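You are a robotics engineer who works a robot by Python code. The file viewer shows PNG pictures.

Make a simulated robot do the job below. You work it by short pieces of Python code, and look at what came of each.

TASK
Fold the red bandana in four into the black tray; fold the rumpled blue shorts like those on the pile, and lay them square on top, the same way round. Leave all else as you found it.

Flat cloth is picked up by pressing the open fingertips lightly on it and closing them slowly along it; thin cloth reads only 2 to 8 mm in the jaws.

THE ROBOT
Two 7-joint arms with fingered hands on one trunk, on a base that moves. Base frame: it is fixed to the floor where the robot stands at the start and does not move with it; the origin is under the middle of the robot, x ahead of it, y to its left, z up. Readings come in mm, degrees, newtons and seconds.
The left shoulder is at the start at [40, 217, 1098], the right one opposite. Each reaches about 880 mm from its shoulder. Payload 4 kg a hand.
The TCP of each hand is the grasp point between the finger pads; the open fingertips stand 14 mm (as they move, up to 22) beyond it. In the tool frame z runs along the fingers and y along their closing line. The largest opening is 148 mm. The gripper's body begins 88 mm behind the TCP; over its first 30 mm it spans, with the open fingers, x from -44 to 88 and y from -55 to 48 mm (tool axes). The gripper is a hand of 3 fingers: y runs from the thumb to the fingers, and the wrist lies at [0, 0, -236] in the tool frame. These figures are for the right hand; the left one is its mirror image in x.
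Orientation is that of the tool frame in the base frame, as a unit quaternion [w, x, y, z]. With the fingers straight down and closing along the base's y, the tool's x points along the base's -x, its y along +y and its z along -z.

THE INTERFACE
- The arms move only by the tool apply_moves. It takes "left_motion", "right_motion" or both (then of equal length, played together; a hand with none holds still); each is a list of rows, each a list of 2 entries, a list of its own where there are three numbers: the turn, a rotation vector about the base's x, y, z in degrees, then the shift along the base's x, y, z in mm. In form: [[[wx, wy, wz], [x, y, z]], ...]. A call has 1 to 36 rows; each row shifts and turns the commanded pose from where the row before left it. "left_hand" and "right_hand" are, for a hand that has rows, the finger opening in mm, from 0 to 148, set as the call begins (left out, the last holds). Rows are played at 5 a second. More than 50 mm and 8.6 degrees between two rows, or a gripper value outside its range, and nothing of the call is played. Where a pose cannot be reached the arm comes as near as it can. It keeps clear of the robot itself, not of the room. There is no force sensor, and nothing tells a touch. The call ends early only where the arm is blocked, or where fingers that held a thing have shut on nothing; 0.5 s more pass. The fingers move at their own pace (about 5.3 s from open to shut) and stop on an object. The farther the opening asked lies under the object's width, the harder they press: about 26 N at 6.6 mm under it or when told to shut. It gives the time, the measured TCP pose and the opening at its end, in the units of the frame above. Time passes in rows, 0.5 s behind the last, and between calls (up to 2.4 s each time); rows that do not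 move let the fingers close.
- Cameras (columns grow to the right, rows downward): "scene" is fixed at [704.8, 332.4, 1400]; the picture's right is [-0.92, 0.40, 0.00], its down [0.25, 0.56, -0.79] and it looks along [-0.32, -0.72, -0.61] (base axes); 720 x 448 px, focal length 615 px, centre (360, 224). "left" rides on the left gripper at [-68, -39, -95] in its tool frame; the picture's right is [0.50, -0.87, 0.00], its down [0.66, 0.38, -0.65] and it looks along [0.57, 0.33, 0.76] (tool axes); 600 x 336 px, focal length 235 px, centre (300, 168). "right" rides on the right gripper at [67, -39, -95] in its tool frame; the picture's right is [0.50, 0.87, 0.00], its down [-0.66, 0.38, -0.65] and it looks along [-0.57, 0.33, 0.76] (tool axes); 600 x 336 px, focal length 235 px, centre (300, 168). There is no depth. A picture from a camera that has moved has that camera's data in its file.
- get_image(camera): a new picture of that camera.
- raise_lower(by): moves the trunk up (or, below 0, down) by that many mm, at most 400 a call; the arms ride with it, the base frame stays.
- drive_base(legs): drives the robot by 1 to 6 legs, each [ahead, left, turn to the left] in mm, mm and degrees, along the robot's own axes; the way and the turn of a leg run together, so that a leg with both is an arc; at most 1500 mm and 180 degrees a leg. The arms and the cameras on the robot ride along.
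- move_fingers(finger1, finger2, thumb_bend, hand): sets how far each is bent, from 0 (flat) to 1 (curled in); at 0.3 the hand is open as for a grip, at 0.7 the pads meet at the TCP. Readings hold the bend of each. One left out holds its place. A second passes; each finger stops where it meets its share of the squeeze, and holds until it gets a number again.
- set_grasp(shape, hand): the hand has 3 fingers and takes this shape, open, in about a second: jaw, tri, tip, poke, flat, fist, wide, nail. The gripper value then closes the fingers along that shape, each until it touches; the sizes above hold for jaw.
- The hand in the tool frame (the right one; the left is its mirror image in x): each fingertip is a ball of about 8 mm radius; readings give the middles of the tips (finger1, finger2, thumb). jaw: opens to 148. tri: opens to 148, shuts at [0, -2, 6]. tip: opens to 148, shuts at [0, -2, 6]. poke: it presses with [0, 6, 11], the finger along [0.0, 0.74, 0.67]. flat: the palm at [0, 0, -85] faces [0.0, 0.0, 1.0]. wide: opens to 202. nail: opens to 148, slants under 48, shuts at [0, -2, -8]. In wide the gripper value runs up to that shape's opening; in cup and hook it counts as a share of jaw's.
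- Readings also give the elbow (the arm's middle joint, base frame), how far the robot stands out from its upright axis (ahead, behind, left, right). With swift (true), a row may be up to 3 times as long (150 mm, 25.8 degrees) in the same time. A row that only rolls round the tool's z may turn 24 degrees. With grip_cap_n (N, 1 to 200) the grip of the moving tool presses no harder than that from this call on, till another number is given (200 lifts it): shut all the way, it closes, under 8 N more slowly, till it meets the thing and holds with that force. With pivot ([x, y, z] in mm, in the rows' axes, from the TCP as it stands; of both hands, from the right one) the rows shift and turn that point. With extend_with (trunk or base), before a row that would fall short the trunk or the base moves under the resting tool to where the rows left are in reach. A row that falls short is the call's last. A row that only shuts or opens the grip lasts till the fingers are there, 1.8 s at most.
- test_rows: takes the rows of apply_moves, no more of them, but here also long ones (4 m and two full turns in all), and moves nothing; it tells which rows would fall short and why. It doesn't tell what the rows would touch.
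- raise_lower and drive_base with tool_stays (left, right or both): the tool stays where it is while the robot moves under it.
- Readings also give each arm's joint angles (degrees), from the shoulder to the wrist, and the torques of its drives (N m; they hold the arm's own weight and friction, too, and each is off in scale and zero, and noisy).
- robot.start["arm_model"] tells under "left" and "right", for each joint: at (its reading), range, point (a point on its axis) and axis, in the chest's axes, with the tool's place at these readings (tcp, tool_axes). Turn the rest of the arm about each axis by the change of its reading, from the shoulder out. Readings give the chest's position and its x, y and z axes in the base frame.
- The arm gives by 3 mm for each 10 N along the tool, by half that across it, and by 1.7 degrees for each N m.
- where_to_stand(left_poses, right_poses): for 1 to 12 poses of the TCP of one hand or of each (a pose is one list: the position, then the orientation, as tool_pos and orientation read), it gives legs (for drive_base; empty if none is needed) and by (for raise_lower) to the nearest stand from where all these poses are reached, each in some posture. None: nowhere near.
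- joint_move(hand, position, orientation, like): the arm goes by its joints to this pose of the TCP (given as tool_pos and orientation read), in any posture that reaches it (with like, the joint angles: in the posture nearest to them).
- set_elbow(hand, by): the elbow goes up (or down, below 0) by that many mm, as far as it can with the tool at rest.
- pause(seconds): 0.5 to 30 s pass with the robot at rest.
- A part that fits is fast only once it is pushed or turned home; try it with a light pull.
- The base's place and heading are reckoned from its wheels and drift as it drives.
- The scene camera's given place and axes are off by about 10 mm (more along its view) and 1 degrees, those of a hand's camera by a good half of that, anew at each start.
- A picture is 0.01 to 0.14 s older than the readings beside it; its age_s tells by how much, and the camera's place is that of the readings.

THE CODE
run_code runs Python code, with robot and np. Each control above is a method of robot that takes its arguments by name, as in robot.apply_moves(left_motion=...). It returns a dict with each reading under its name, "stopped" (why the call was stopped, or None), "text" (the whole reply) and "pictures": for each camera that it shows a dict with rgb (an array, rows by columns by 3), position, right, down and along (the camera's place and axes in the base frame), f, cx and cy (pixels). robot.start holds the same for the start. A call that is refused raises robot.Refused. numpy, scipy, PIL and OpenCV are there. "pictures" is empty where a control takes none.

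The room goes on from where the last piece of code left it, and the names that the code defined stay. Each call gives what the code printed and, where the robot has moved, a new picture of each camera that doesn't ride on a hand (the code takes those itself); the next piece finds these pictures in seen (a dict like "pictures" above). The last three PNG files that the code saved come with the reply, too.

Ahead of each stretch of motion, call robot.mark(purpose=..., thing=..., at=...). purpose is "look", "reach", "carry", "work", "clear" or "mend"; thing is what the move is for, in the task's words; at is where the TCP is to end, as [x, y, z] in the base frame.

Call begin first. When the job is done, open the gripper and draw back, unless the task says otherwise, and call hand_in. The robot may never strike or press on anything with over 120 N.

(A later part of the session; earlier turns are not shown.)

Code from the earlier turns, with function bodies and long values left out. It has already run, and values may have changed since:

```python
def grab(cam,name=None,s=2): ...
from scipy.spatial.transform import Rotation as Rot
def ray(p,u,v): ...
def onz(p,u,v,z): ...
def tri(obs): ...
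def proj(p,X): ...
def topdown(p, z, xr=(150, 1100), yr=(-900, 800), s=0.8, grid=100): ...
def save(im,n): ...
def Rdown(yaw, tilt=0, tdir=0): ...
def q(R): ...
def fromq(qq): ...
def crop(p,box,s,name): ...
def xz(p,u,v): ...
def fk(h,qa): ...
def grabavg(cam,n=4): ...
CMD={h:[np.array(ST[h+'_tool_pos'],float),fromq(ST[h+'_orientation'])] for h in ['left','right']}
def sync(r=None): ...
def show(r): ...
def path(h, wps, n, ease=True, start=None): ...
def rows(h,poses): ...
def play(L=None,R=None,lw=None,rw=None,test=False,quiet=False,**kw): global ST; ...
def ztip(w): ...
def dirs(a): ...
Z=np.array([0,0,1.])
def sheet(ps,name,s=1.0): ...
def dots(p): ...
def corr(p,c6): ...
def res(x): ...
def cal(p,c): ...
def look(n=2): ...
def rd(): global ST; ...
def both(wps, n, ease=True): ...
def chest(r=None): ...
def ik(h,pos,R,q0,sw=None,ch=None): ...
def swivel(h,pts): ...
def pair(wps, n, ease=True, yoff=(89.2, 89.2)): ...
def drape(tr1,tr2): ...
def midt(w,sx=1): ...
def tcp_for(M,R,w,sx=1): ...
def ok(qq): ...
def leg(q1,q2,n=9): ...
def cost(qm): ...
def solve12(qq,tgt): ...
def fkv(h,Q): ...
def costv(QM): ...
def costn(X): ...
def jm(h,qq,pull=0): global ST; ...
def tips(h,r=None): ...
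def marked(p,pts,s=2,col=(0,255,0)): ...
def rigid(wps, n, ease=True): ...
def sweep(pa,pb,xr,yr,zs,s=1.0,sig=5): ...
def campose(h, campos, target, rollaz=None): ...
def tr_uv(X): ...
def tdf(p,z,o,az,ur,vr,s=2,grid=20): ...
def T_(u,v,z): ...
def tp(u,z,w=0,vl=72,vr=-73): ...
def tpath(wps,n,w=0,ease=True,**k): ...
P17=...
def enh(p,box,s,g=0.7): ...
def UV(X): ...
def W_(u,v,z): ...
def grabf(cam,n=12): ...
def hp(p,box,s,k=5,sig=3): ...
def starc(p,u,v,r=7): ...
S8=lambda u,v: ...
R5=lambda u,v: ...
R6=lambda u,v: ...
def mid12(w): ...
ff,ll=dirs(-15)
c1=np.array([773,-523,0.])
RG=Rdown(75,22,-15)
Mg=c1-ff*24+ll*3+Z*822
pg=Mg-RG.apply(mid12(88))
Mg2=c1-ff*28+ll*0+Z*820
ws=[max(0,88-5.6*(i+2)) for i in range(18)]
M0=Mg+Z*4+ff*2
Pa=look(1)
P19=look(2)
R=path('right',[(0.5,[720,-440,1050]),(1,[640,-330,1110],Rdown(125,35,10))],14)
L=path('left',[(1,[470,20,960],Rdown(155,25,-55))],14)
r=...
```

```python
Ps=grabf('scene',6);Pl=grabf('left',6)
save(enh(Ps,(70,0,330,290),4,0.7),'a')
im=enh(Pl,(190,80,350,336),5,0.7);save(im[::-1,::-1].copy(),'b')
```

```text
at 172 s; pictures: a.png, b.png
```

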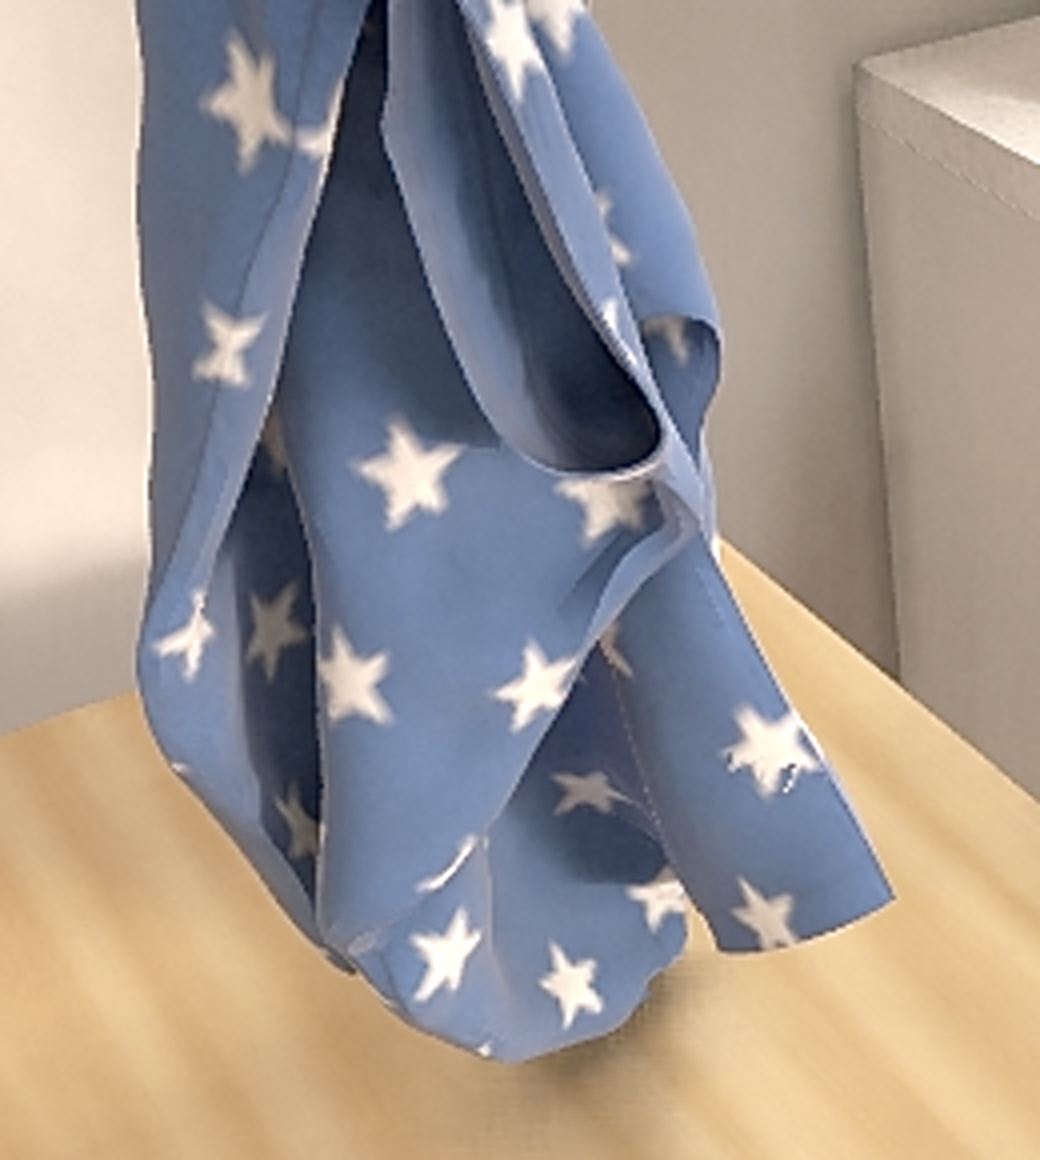

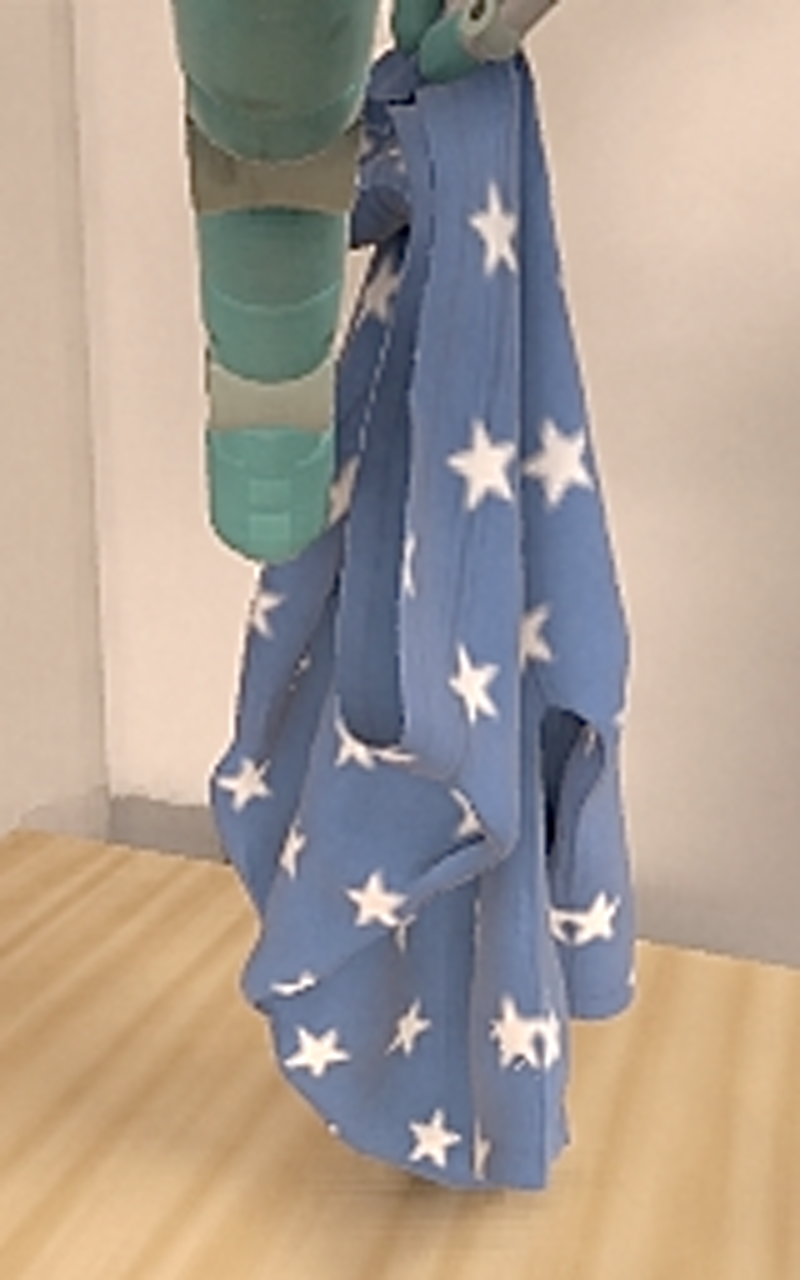

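```python
S4=lambda u,v:(Ps,u/4+70,v/4)
LF=lambda u,v:(Pl,350-u/5,336-v/5)
for nm,a,b in [('loop bottom',(590,472),(375,747)),('loop R',(660,450),(405,740)),('loop L',(480,410),(335,700)),('band star',(600,505),(355,750)),('fold',(695,530),(505,850)),('star',(535,688),(378,902)),('hip',(330,940),(245,1000)),('hem',(895,897),(545,1188)),('star b',(612,320),(410,565)),('star c',(510,45),(482,465))]:
    print(nm,tri([S4(*a),LF(*b)]))
save(hp(Ps,(140,40,270,250),6,2.5),'a');save(hp(Pl,(225,120,310,260),9,2.5)[::-1,::-1].copy(),'b')
```

```text
loop bottom (array([ 608.2, -249.6, 1090. ]), [2.1, 2.1])
loop R (array([ 591.3, -239.7, 1098.4]), [2.7, 2.7])
loop L (array([ 631.6, -261.1, 1103.4]), [0.9, 0.9])
band star (array([ 609. , -235. , 1090.6]), [4.3, 4.3])
fold (array([ 573.5, -297.4, 1040.8]), [2.6, 2.6])
star (array([ 626.4, -293.4, 1002.8]), [2.8, 2.8])
hip (array([ 698.5, -298.4,  926. ]), [1.4, 1.4])
hem (array([ 530.1, -272.8,  911. ]), [2.5, 2.5])
star b (array([ 596.7, -233.7, 1149.2]), [13.6, 13.6])
star c (array([ 602.3, -304.2, 1183.1]), [3.7, 3.7])
at 172 s; pictures: a.png, b.png
```

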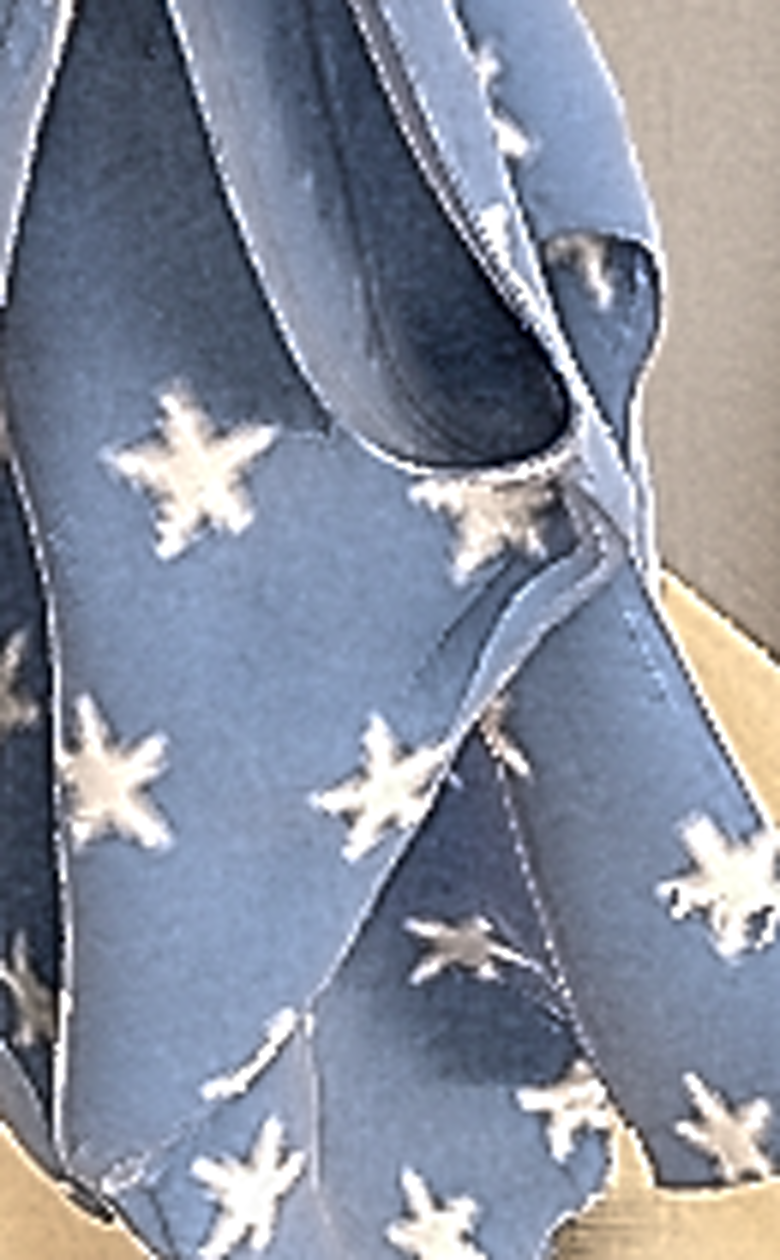

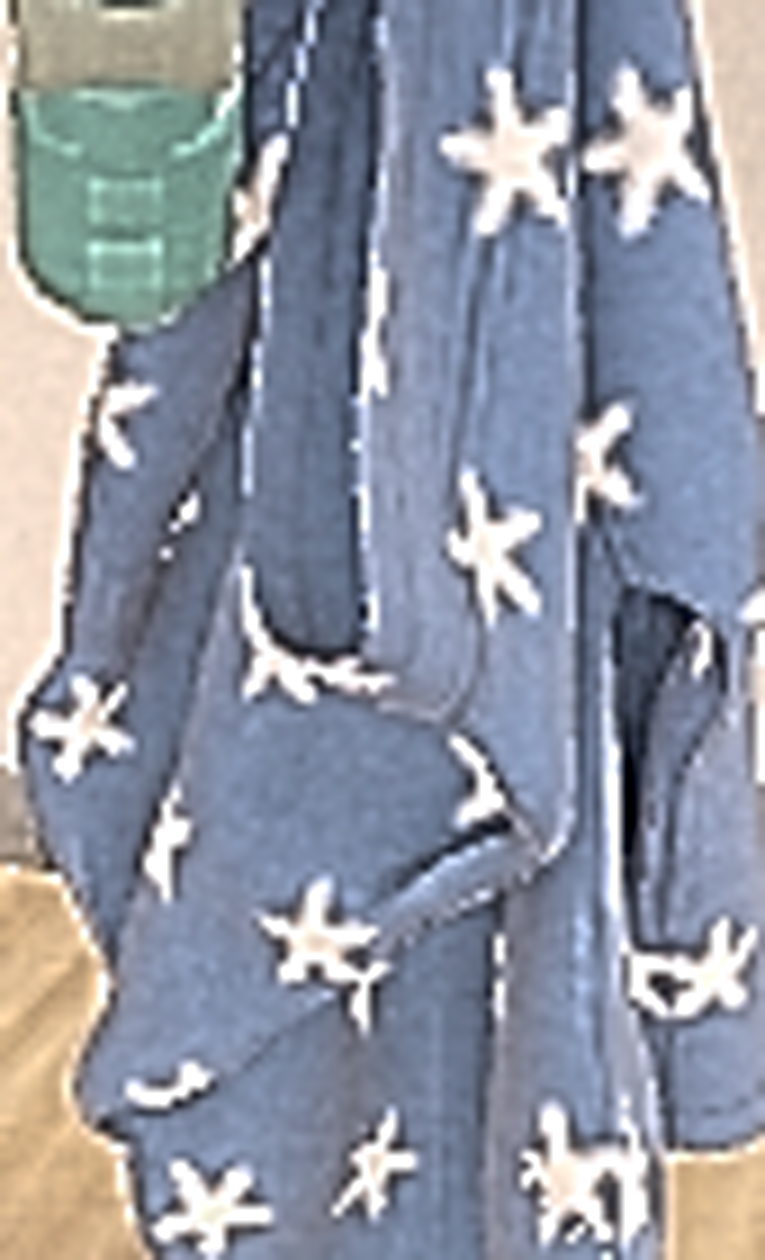

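```python
pl,Rl=campose('left',np.array([590,-40,1215.]),[640,-290,1225.])
print(pl,Rl.apply([0,0,1]))
L=path('left',[(1,pl,Rl)],10)
r=play(L,None,test=True)
if 'every row' in r['text']:
    robot.mark(purpose='reach',thing='blue shorts',at=[float(x) for x in pl])
    play(L,None,lw=148)
    Pl2=grabf('left',8)
    save(enh(Pl2,(150,0,450,336),4,0.7)[::-1,::-1].copy(),'a');save(hp(Pl2,(200,30,400,300),5,2.5)[::-1,::-1].copy(),'b')
```

```text
[ 613.73958455 -160.29106202 1216.2216885 ] [ 0.15303466 -0.76589194 -0.62449173]
left_motion 10 max step 29.5 4.5
every row is in reach
left fingertips at the last pose, as now bent (base frame): [[543.0, -155.0, 1182.0], [623.0, -213.0, 1273.0], [676.0, -129.0, 1182.0]]
t 174.2 stopped None base [50.5, -114.5, -0.0] chest [61.1, -118.6, 1317.9]
left [613.8, -161.7, 1215.9] err [ 0.1 -1.4 -0.3] rot [ 0.1 -0.  -0.1] w 147.8 [0.3, 0.29, 0.3] tips [[-70.4, 41.3, 5.3], [70.9, 40.8, 5.7], [0.2, -81.6, 5.3]]
   q [82.1, 28.0, -68.6, 94.3, -101.4, 68.3, 84.6] tau [18.79, -0.68, 6.76, -0.15, 0.2, -0.52, 0.0] elb [429.0, 245.0, 1283.0]
right [641.2, -331.6, 1330.1] err [ 1.2 -1.6  0.1] rot [0.  0.1 0. ] w 0.0 [0.67, 0.67, 0.7] tips [[10.4, 9.1, 7.0], [-9.8, 7.1, 7.3], [0.0, -3.7, 6.5]]
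   q [133.5, 42.3, -114.7, 102.0, -106.0, 77.3, 1.6] tau [12.89, -4.81, 5.92, -3.4, -0.78, -0.58, 0.01] elb [313.0, -560.0, 1508.0]
at 174 s; pictures: scene, a.png, b.png
```

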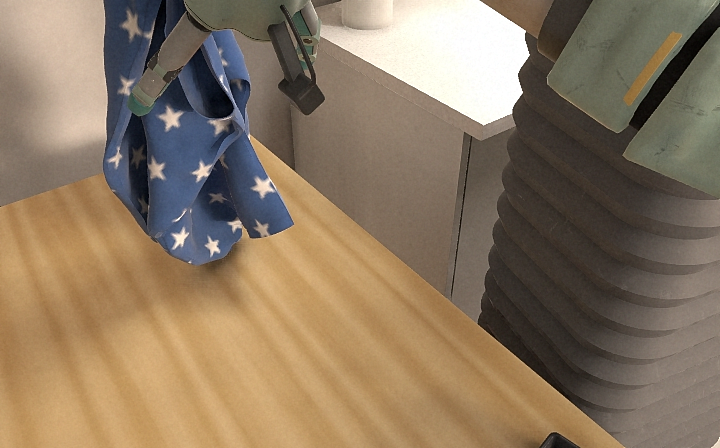

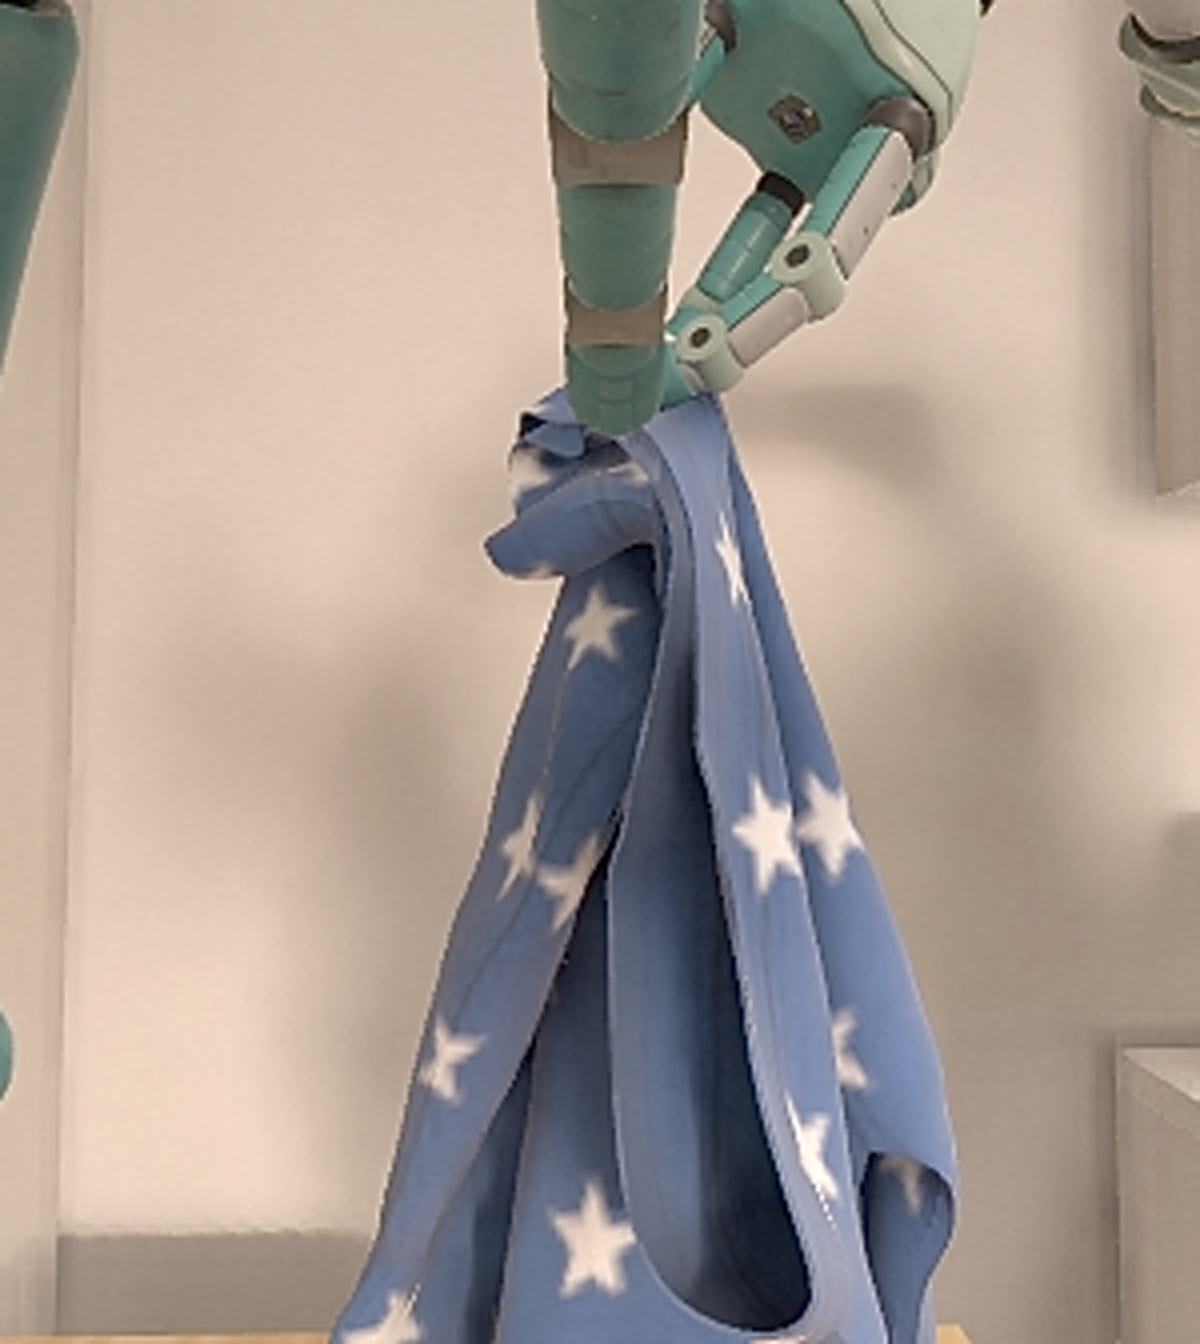

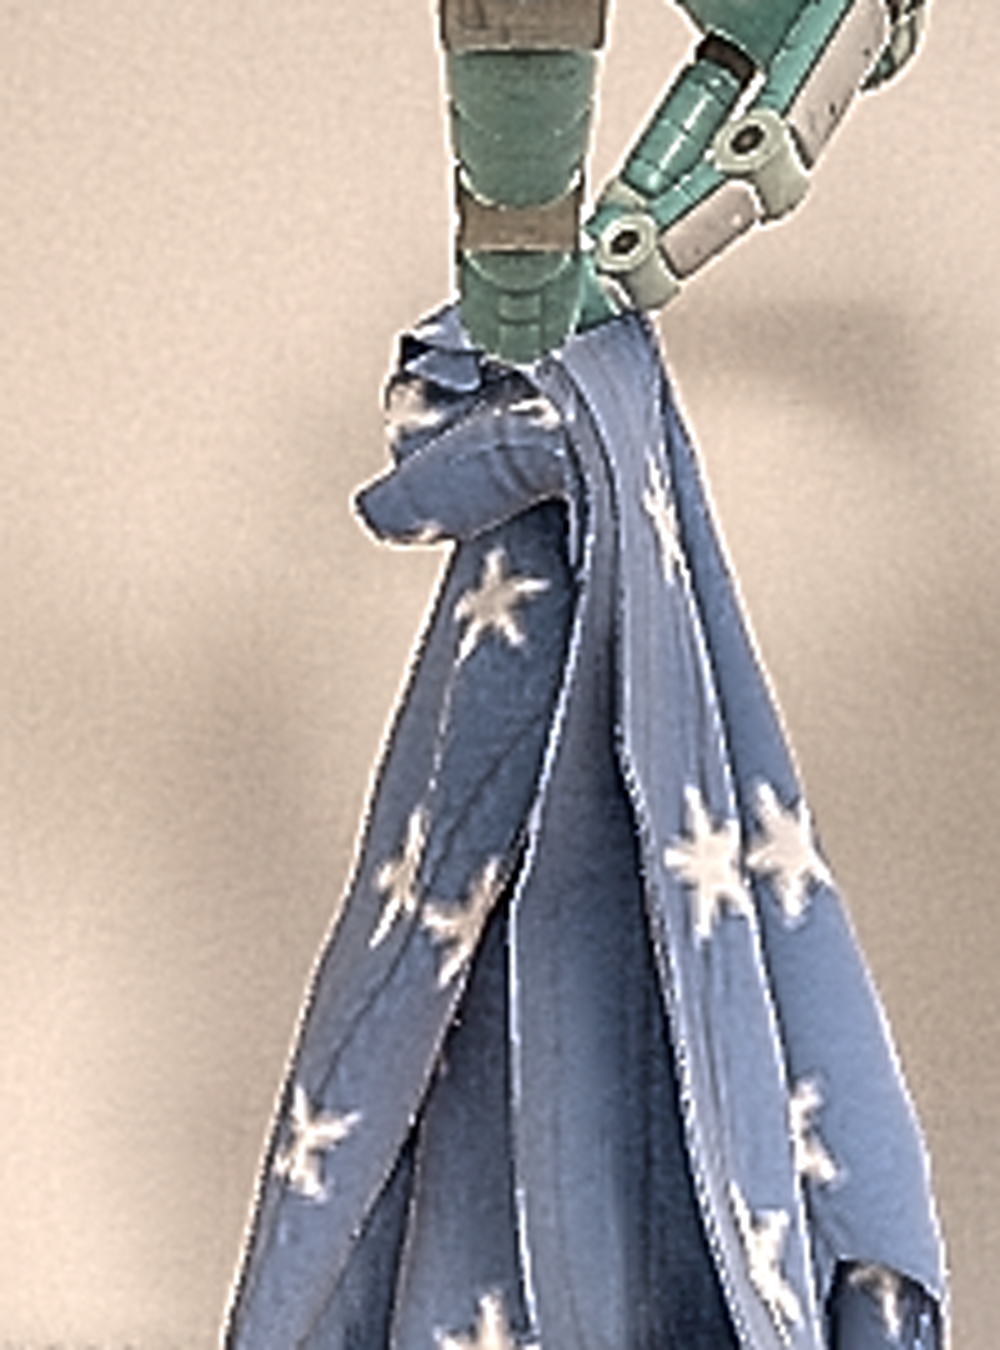

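```python
pp=P17['left']
A0=onz(pp,205+1400/6,15+138/6,826);B0=onz(pp,205+108/6,15+203/6,830);ds=(B0-A0);ds[2]=0;ds/=np.linalg.norm(ds);dx=np.cross(Z,ds);print(A0,B0,ds,dx)
for u,v in [(1135,185),(635,200),(150,222),(1305,335),(862,352),(395,365),(1045,508),(625,517),(205,535),(1195,640),(820,655),(425,660),(985,765),(625,772),(262,785),(793,872),(450,877),(620,957),(310,972),(1150,832),(1020,848),(298,1035),(880,905),(872,1038),(695,990)]:
    X=onz(pp,205+u/6,15+v/6,829)-A0;print((u,v),round(X@ds),round(X@dx),end=' | ')
print()
L2=lambda u,v:(Pl2,450-u/4,336-v/4)
for nm,o in [('s1',[LF(495,232),L2(730,555)]),('s2',[LF(482,465),L2(768,830),S4(510,45)]),('s3',[LF(472,683),L2(815,1150),S4(612,320)]),('s5',[S4(405,472),L2(593,1240)]),('lobe',[L2(487,545),LF(352,240)]),('Lkink',[L2(610,860),S4(385,130)]),('bot',[L2(750,1330),S4(590,472),LF(375,747)]),('seam star',[L2(447,1060),S4(230,345)]),('seam top',[L2(560,890),S4(305,138)])]:
    print(nm,tri(o))
```

```text
[565.37318088 415.08348243 826.        ] [634.9993235 162.1248435 830.       ] [ 0.265378   -0.96414445  0.        ] [ 0.96414445  0.265378   -0.        ]
(1135, 185) 52 6 | (635, 200) 154 4 | (150, 222) 255 4 | (1305, 335) 7 38 | (862, 352) 104 38 | (395, 365) 208 37 | (1045, 508) 56 78 | (625, 517) 157 77 | (205, 535) 260 78 | (1195, 640) 10 118 | (820, 655) 107 119 | (425, 660) 211 117 | (985, 765) 57 159 | (625, 772) 158 157 | (262, 785) 263 158 | (793, 872) 108 199 | (450, 877) 213 197 | (620, 957) 161 235 | (310, 972) 263 239 | (1150, 832) 4 186 | (1020, 848) 41 191 | (298, 1035) 273 271 | (880, 905) 80 214 | (872, 1038) 76 279 | (695, 990) 137 252 | 
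s1 (array([ 609.7, -317.1, 1262.9]), [0.2, 0.2])
s2 (array([ 600.7, -302. , 1184.6]), [2.4, 3.0, 5.3])
s3 (array([ 588.6, -288. , 1110.4]), [0.6, 2.4, 2.0])
s5 (array([ 648.2, -320.5, 1062.4]), [1.6, 1.6])
lobe (array([ 691.8, -351.5, 1268.8]), [5.9, 5.9])
Lkink (array([ 638.1, -272.6, 1177.8]), [4.3, 4.3])
bot (array([ 605. , -246.8, 1091.2]), [4.8, 4.3, 2.3])
seam star (array([ 685.5, -295.9, 1118.9]), [2.0, 2.0])
seam top (array([ 656. , -301.3, 1166.2]), [2.0, 2.0])
at 174 s; pictures: none, as the robot has not moved
```

```python
pl,Rl=campose('left',np.array([625,-50,1030.]),[625,-290,1095.])
L=path('left',[(1,pl,Rl)],8)
r=play(L,None,test=True)
if 'every row' in r['text']:
    play(L,None)
    Pl3=grabf('left',10)
    save(enh(Pl3,(180,10,420,290),5,0.7)[::-1,::-1].copy(),'a');save(hp(Pl3,(220,60,380,240),8,2.5)[::-1,::-1].copy(),'b')
```

```text
left_motion 8 max step 24.9 2.7
every row is in reach
left fingertips at the last pose, as now bent (base frame): [[553.0, -158.0, 1019.0], [624.0, -211.0, 1130.0], [695.0, -158.0, 1019.0]]
t 176.5 stopped None base [50.5, -114.5, -0.0] chest [61.1, -118.6, 1318.0]
left [625.0, -170.4, 1057.9] err [ 0.3 -1.2 -0.7] rot [-0.  -0.  -0.1] w 147.8 [0.3, 0.29, 0.3] tips [[-70.4, 41.3, 5.3], [70.9, 40.8, 5.7], [0.2, -81.6, 5.3]]
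   q [59.8, 23.0, -63.4, 74.8, -84.1, 63.2, 40.2] tau [19.01, -0.01, 5.45, 2.3, 0.5, -0.16, 0.04] elb [401.0, 217.0, 1156.0]
right [641.3, -331.5, 1330.1] err [ 1.3 -1.5  0.1] rot [0.  0.1 0. ] w 0.0 [0.67, 0.67, 0.7] tips [[10.4, 9.1, 7.0], [-9.8, 7.1, 7.3], [0.0, -3.7, 6.5]]
   q [133.5, 42.3, -114.7, 102.0, -106.0, 77.3, 1.6] tau [12.58, -4.95, 5.89, -3.61, -0.78, -0.6, -0.01] elb [313.0, -560.0, 1508.0]
at 176 s; pictures: scene, a.png, b.png
```

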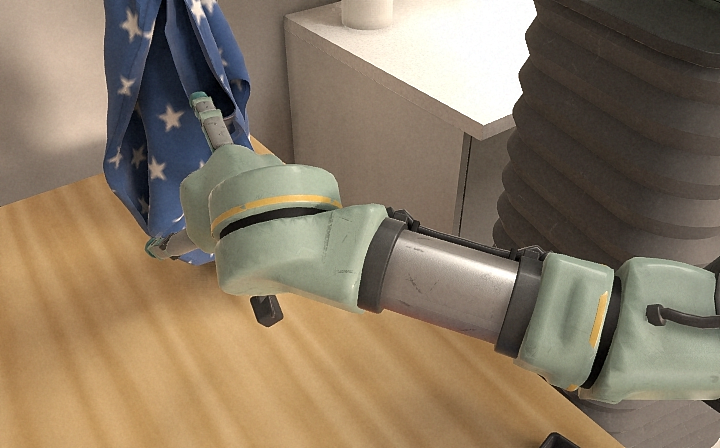

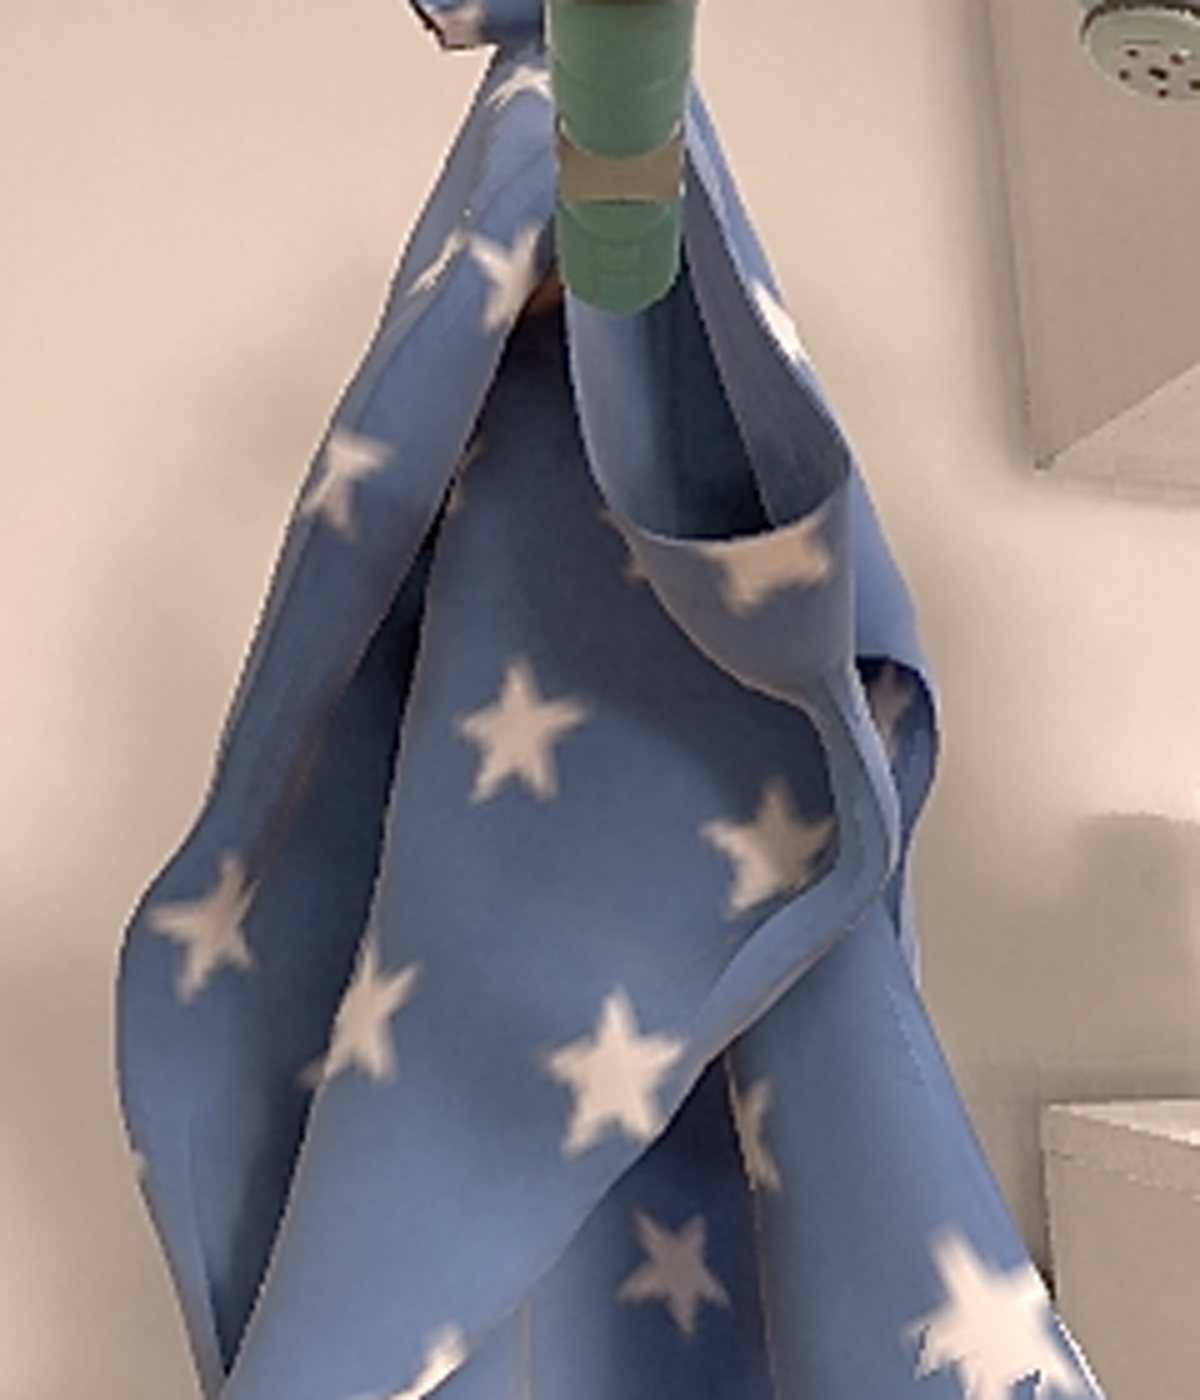

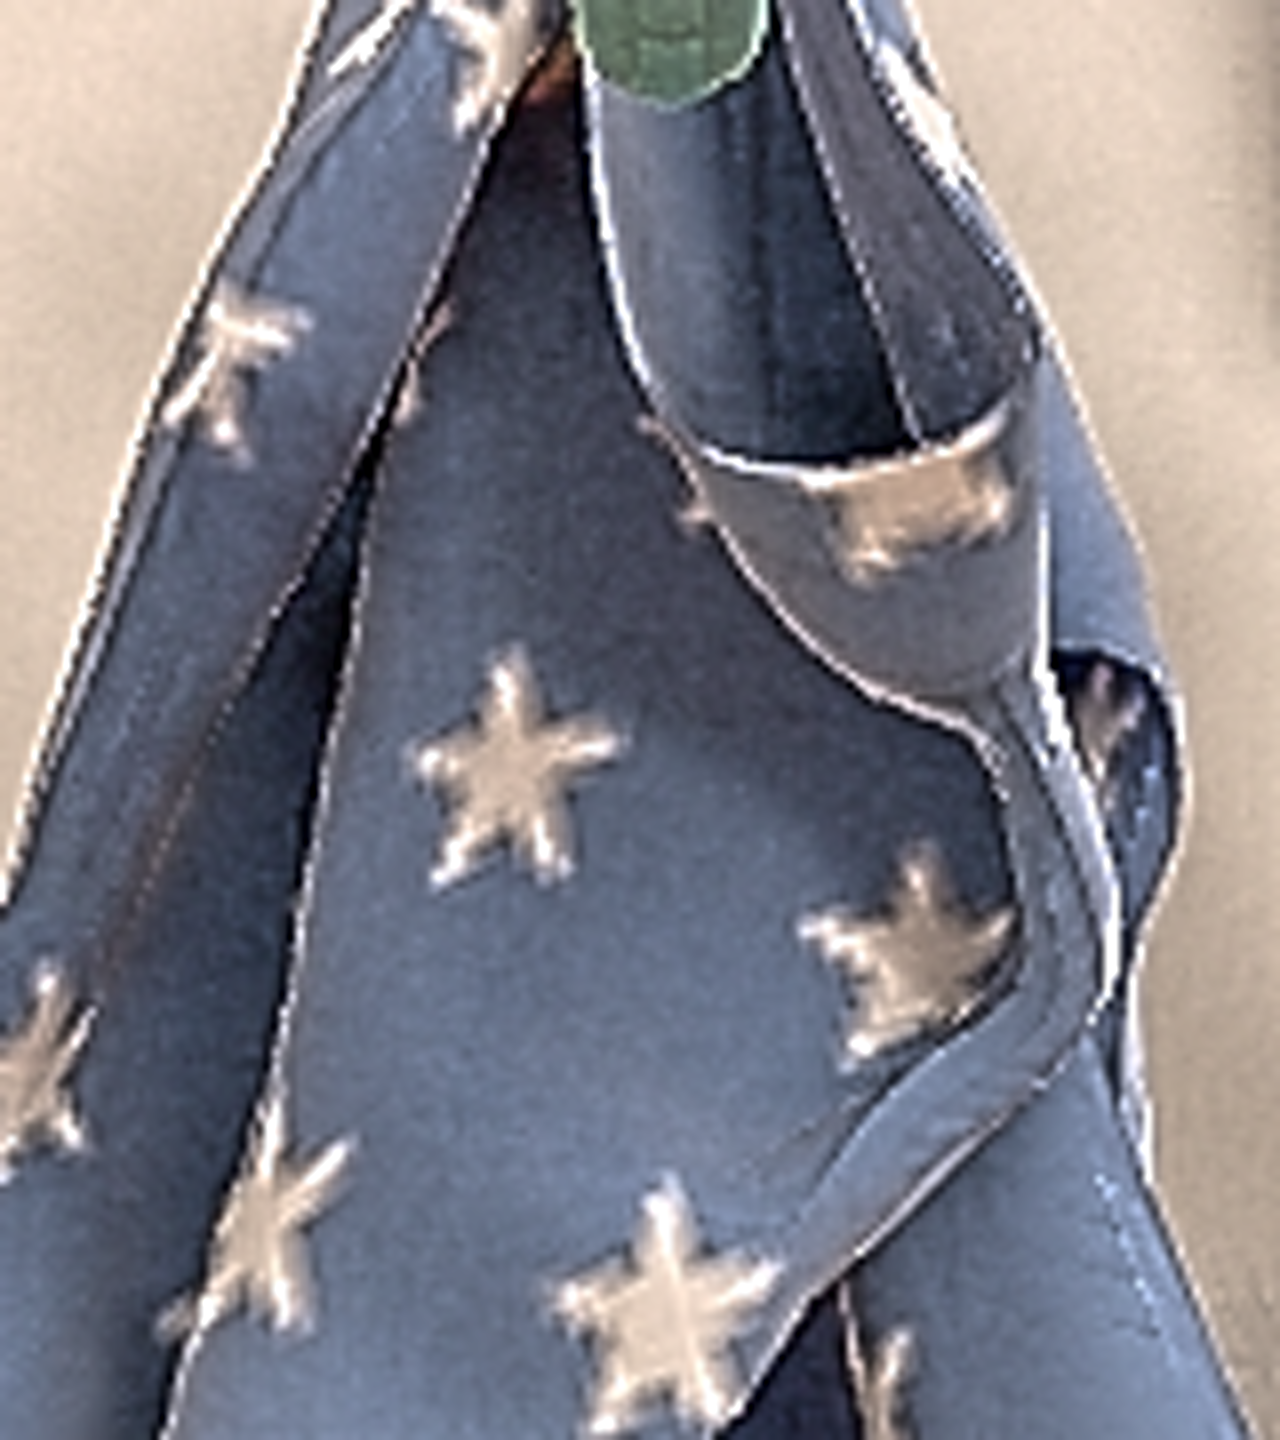

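```python
L3=lambda u,v:(Pl3,420-u/5,290-v/5)
for nm,o in [('bottom',[L3(715,543),S4(590,472)]),('U right',[L3(848,465),S4(662,430)]),('U left',[L3(612,512),S4(490,420)]),('star',[L3(770,565),S4(605,500)]),('seam/line',[L3(825,680),LF(440,775)]),('knee',[L3(895,860),S4(695,530)]),('right strand',[L3(760,330),S4(575,260)]),('patch',[L3(545,290),S4(372,30)])]:
    print(nm,tri(o))
```

```text
bottom (array([ 609.7, -237.2, 1094.2]), [0.6, 0.6])
U right (array([ 590.2, -230.4, 1105.3]), [1.9, 1.9])
U left (array([ 628.1, -253.6, 1105.1]), [2.3, 2.3])
star (array([ 604.8, -231.6, 1088.6]), [3.7, 3.7])
seam/line (array([ 587.5, -266.7, 1079.4]), [1.7, 1.7])
knee (array([ 574.4, -280.7, 1046.9]), [2.5, 2.5])
right strand (array([ 600.9, -254.5, 1142.4]), [2.5, 2.5])
patch (array([ 639. , -310.6, 1184.6]), [3.8, 3.8])
at 176 s; pictures: none, as the robot has not moved
```

```python
def Rzn(h,z,n):
    # tool z along z, finger2 (opposite the camera) toward n
    z=np.array(z,float);z/=np.linalg.norm(z);n=np.array(n,float);n=n-z*(n@z);n/=np.linalg.norm(n)
    nt=np.array([0.866 if h=='left' else -0.866,0.5,0]);nt/=np.linalg.norm(nt)
    return Rot.from_matrix(np.stack([n,np.cross(z,n),z],1)@np.stack([nt,np.cross(Z,nt),Z],1).T)
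sd=np.array([-0.36,-0.85,-0.38]);sd/=np.linalg.norm(sd)
RH=Rzn('left',sd,[0.14,-0.47,0.87]);MH=np.array([597,-262,1100.])
ph=tcp_for(MH,RH,64,-1)
L=path('left',[(0.65,ph-sd*55,RH),(1,ph,RH)],16)
r=play(L,None,test=True)
if 'every row' in r['text']:
    robot.mark(purpose='reach',thing='blue shorts',at=[float(x) for x in ph])
    play(L[:11]+[L[10]]*3,None,lw=64,quiet=True)
    Pa=look(2)
    play(L[11:],None)
    Pb=look(2);print(tips('left').round())
    save(np.vstack([marked(Pa['left'],[MH]),marked(Pb['left'],[MH])]),'a')
```

```text
left_motion 16 max step 12.5 2.8
every row is in reach
left fingertips at the last pose, as now bent (base frame): [[528.0, -235.0, 1102.0], [611.0, -309.0, 1189.0], [659.0, -272.0, 1061.0]]
t 181.7 stopped None base [50.5, -114.5, -0.0] chest [61.5, -119.5, 1317.9]
left [601.2, -267.1, 1119.5] err [-0.9 -1.1 -0.4] rot [ 0.3  0.1 -0.1] w 64.0 [0.53, 0.53, 0.52] tips [[-33.9, 19.5, 6.0], [35.0, 19.7, 6.3], [-0.6, -40.6, 6.1]]
   q [72.7, 2.9, -69.2, 45.4, -76.5, 90.3, 29.0] tau [20.91, -1.39, 4.2, 1.92, 0.74, 0.14, 0.06] elb [447.0, 89.0, 1220.0]
right [641.4, -332.1, 1329.9] err [ 1.4 -2.1 -0.1] rot [0.  0.1 0. ] w 0.0 [0.67, 0.67, 0.7] tips [[10.4, 9.1, 7.0], [-9.8, 7.1, 7.3], [0.0, -3.7, 6.5]]
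   q [133.5, 42.2, -114.7, 102.0, -106.0, 77.3, 1.7] tau [12.71, -5.6, 5.8, -3.41, -0.8, -0.57, 0.03] elb [313.0, -560.0, 1508.0]
[[ 565. -254. 1110.]
 [ 605. -291. 1152.]
 [ 628. -272. 1089.]]
at 182 s; pictures: scene, a.png
```

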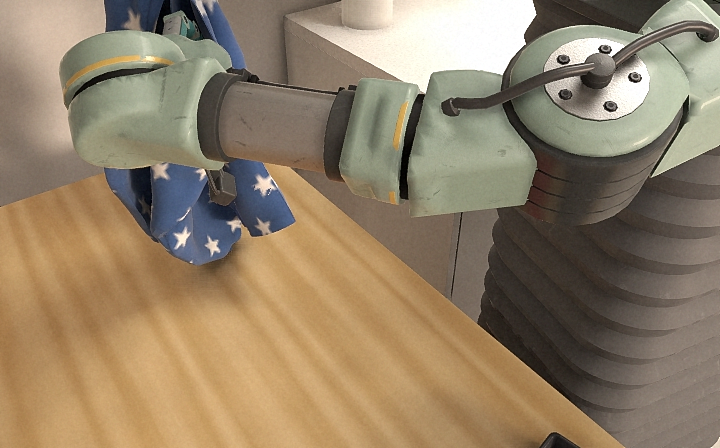

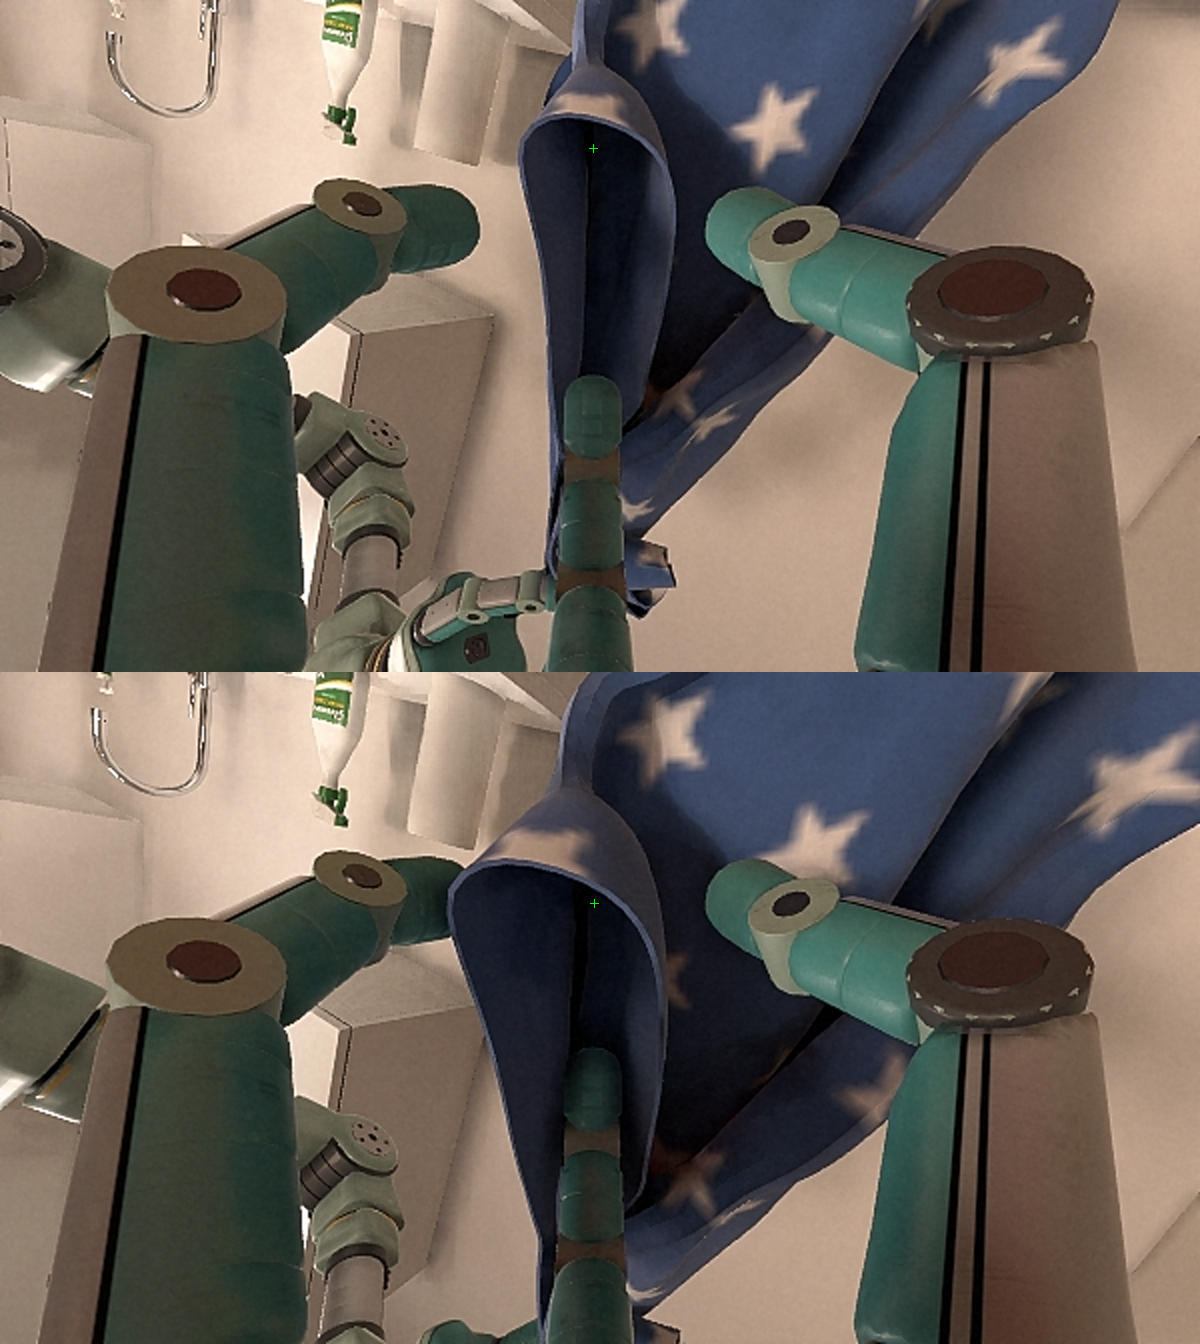

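```python
nH=RH.apply([0.866,0.5,0]);MH2=MH+nH*7+sd*3
ws=[max(0,64-5.6*(i+2)) for i in range(14)]
robot.mark(purpose='work',thing='blue shorts',at=[float(x) for x in MH2])
play([(tcp_for(MH+(MH2-MH)*min(1,(i+1)/3),RH,w,-1),RH) for i,w in enumerate(ws)],None,lw=0,grip_cap_n=20)
Pb=look(2);save(marked(Pb['left'],[MH]),'a')
```

```text
t 185.0 stopped None base [50.5, -114.5, -0.0] chest [61.5, -119.4, 1317.9]
left [598.9, -265.8, 1110.5] err [-0.8 -1.4 -0.3] rot [ 0.1  0.2 -0.1] w 0.0 [0.67, 0.68, 0.7] tips [[-7.6, 6.0, 8.6], [6.7, 5.4, 7.5], [0.2, -8.1, 7.9]]
   q [71.8, 3.2, -69.3, 46.0, -76.5, 89.7, 28.8] tau [20.83, -1.49, 3.88, 1.66, 0.53, 0.23, 0.02] elb [446.0, 91.0, 1215.0]
right [641.5, -332.0, 1329.6] err [ 1.5 -2.  -0.4] rot [0.  0.1 0. ] w 0.0 [0.67, 0.67, 0.7] tips [[10.4, 9.1, 7.0], [-9.8, 7.1, 7.3], [0.0, -3.7, 6.5]]
   q [133.5, 42.3, -114.7, 102.1, -106.0, 77.3, 1.8] tau [13.3, -4.81, 6.15, -3.62, -0.97, -0.67, 0.01] elb [313.0, -560.0, 1508.0]
at 185 s; pictures: scene, a.png
```

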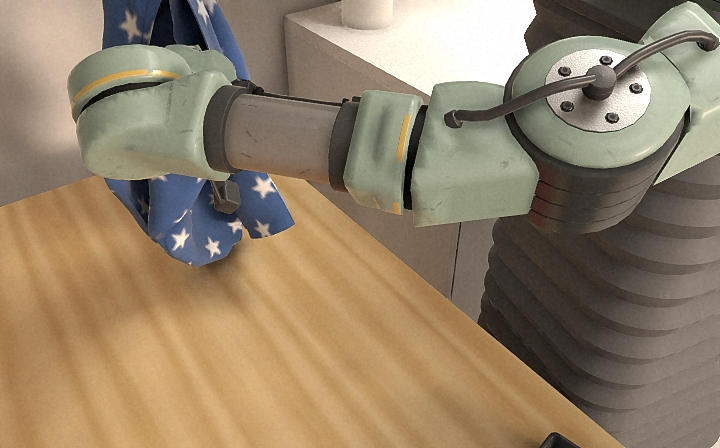

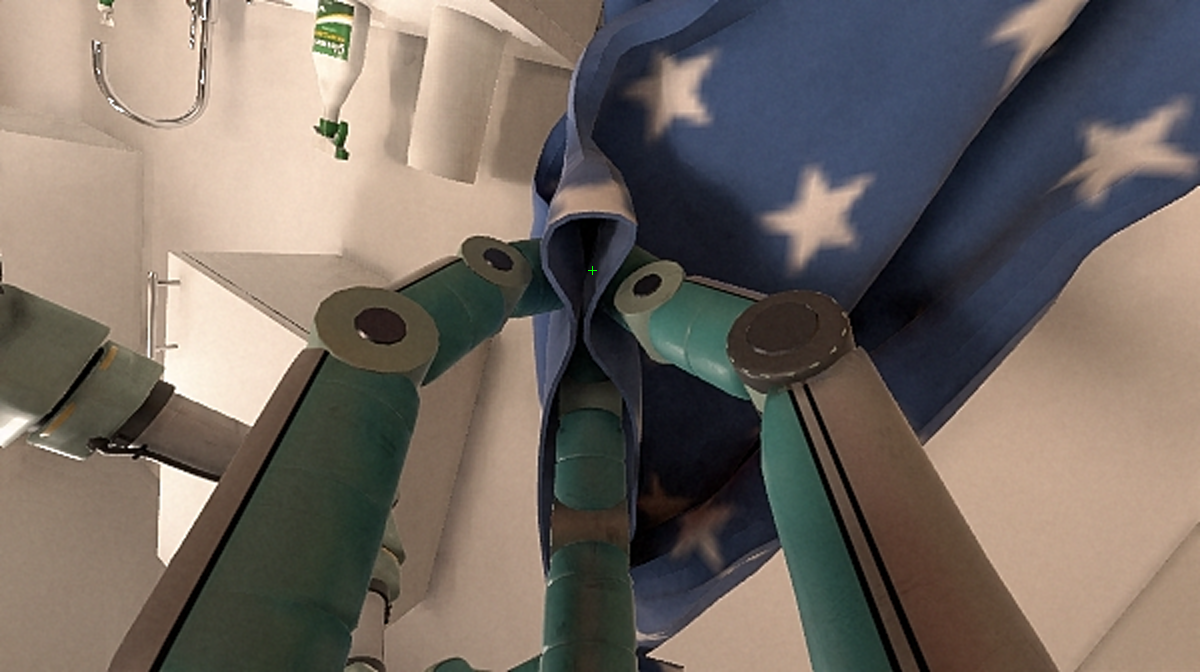

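```python
Ra=Rzn('left',[0.45,-0.25,-0.85],[0,-1,0.1]);Rb=Rzn('left',[0.88,-0.2,-0.42],[-0.35,-0.65,-0.6])
L=path('left',[(0.55,[640,-165,1265],Ra),(1,[690,-195,1400],Rb)],30)
R=path('right',[(0.55,[655,-385,1290]),(1,[650,-365,1265],Rdown(115,40,25))],30)
print([round(np.linalg.norm(a[0]-b[0])) for a,b in zip(L,R)])
r=play(L,R,test=True)
```

```text
[229, 226, 223, 220, 218, 217, 216, 216, 217, 218, 220, 222, 223, 224, 223, 222, 221, 219, 219, 218, 218, 218, 219, 219, 219, 219, 220, 220, 220, 221]
left_motion 30 max step 13.5 6.3
right_motion 30 max step 5.5 0.7
every row is in reach
left fingertips at the last pose, as now bent (base frame): [[697.0, -188.0, 1393.0], [693.0, -203.0, 1391.0], [700.0, -200.0, 1404.0]]
right fingertips at the last pose, as now bent (base frame): [[653.0, -377.0, 1254.0], [646.0, -357.0, 1255.0], [658.0, -362.0, 1262.0]]
at 185 s; pictures: scene
```

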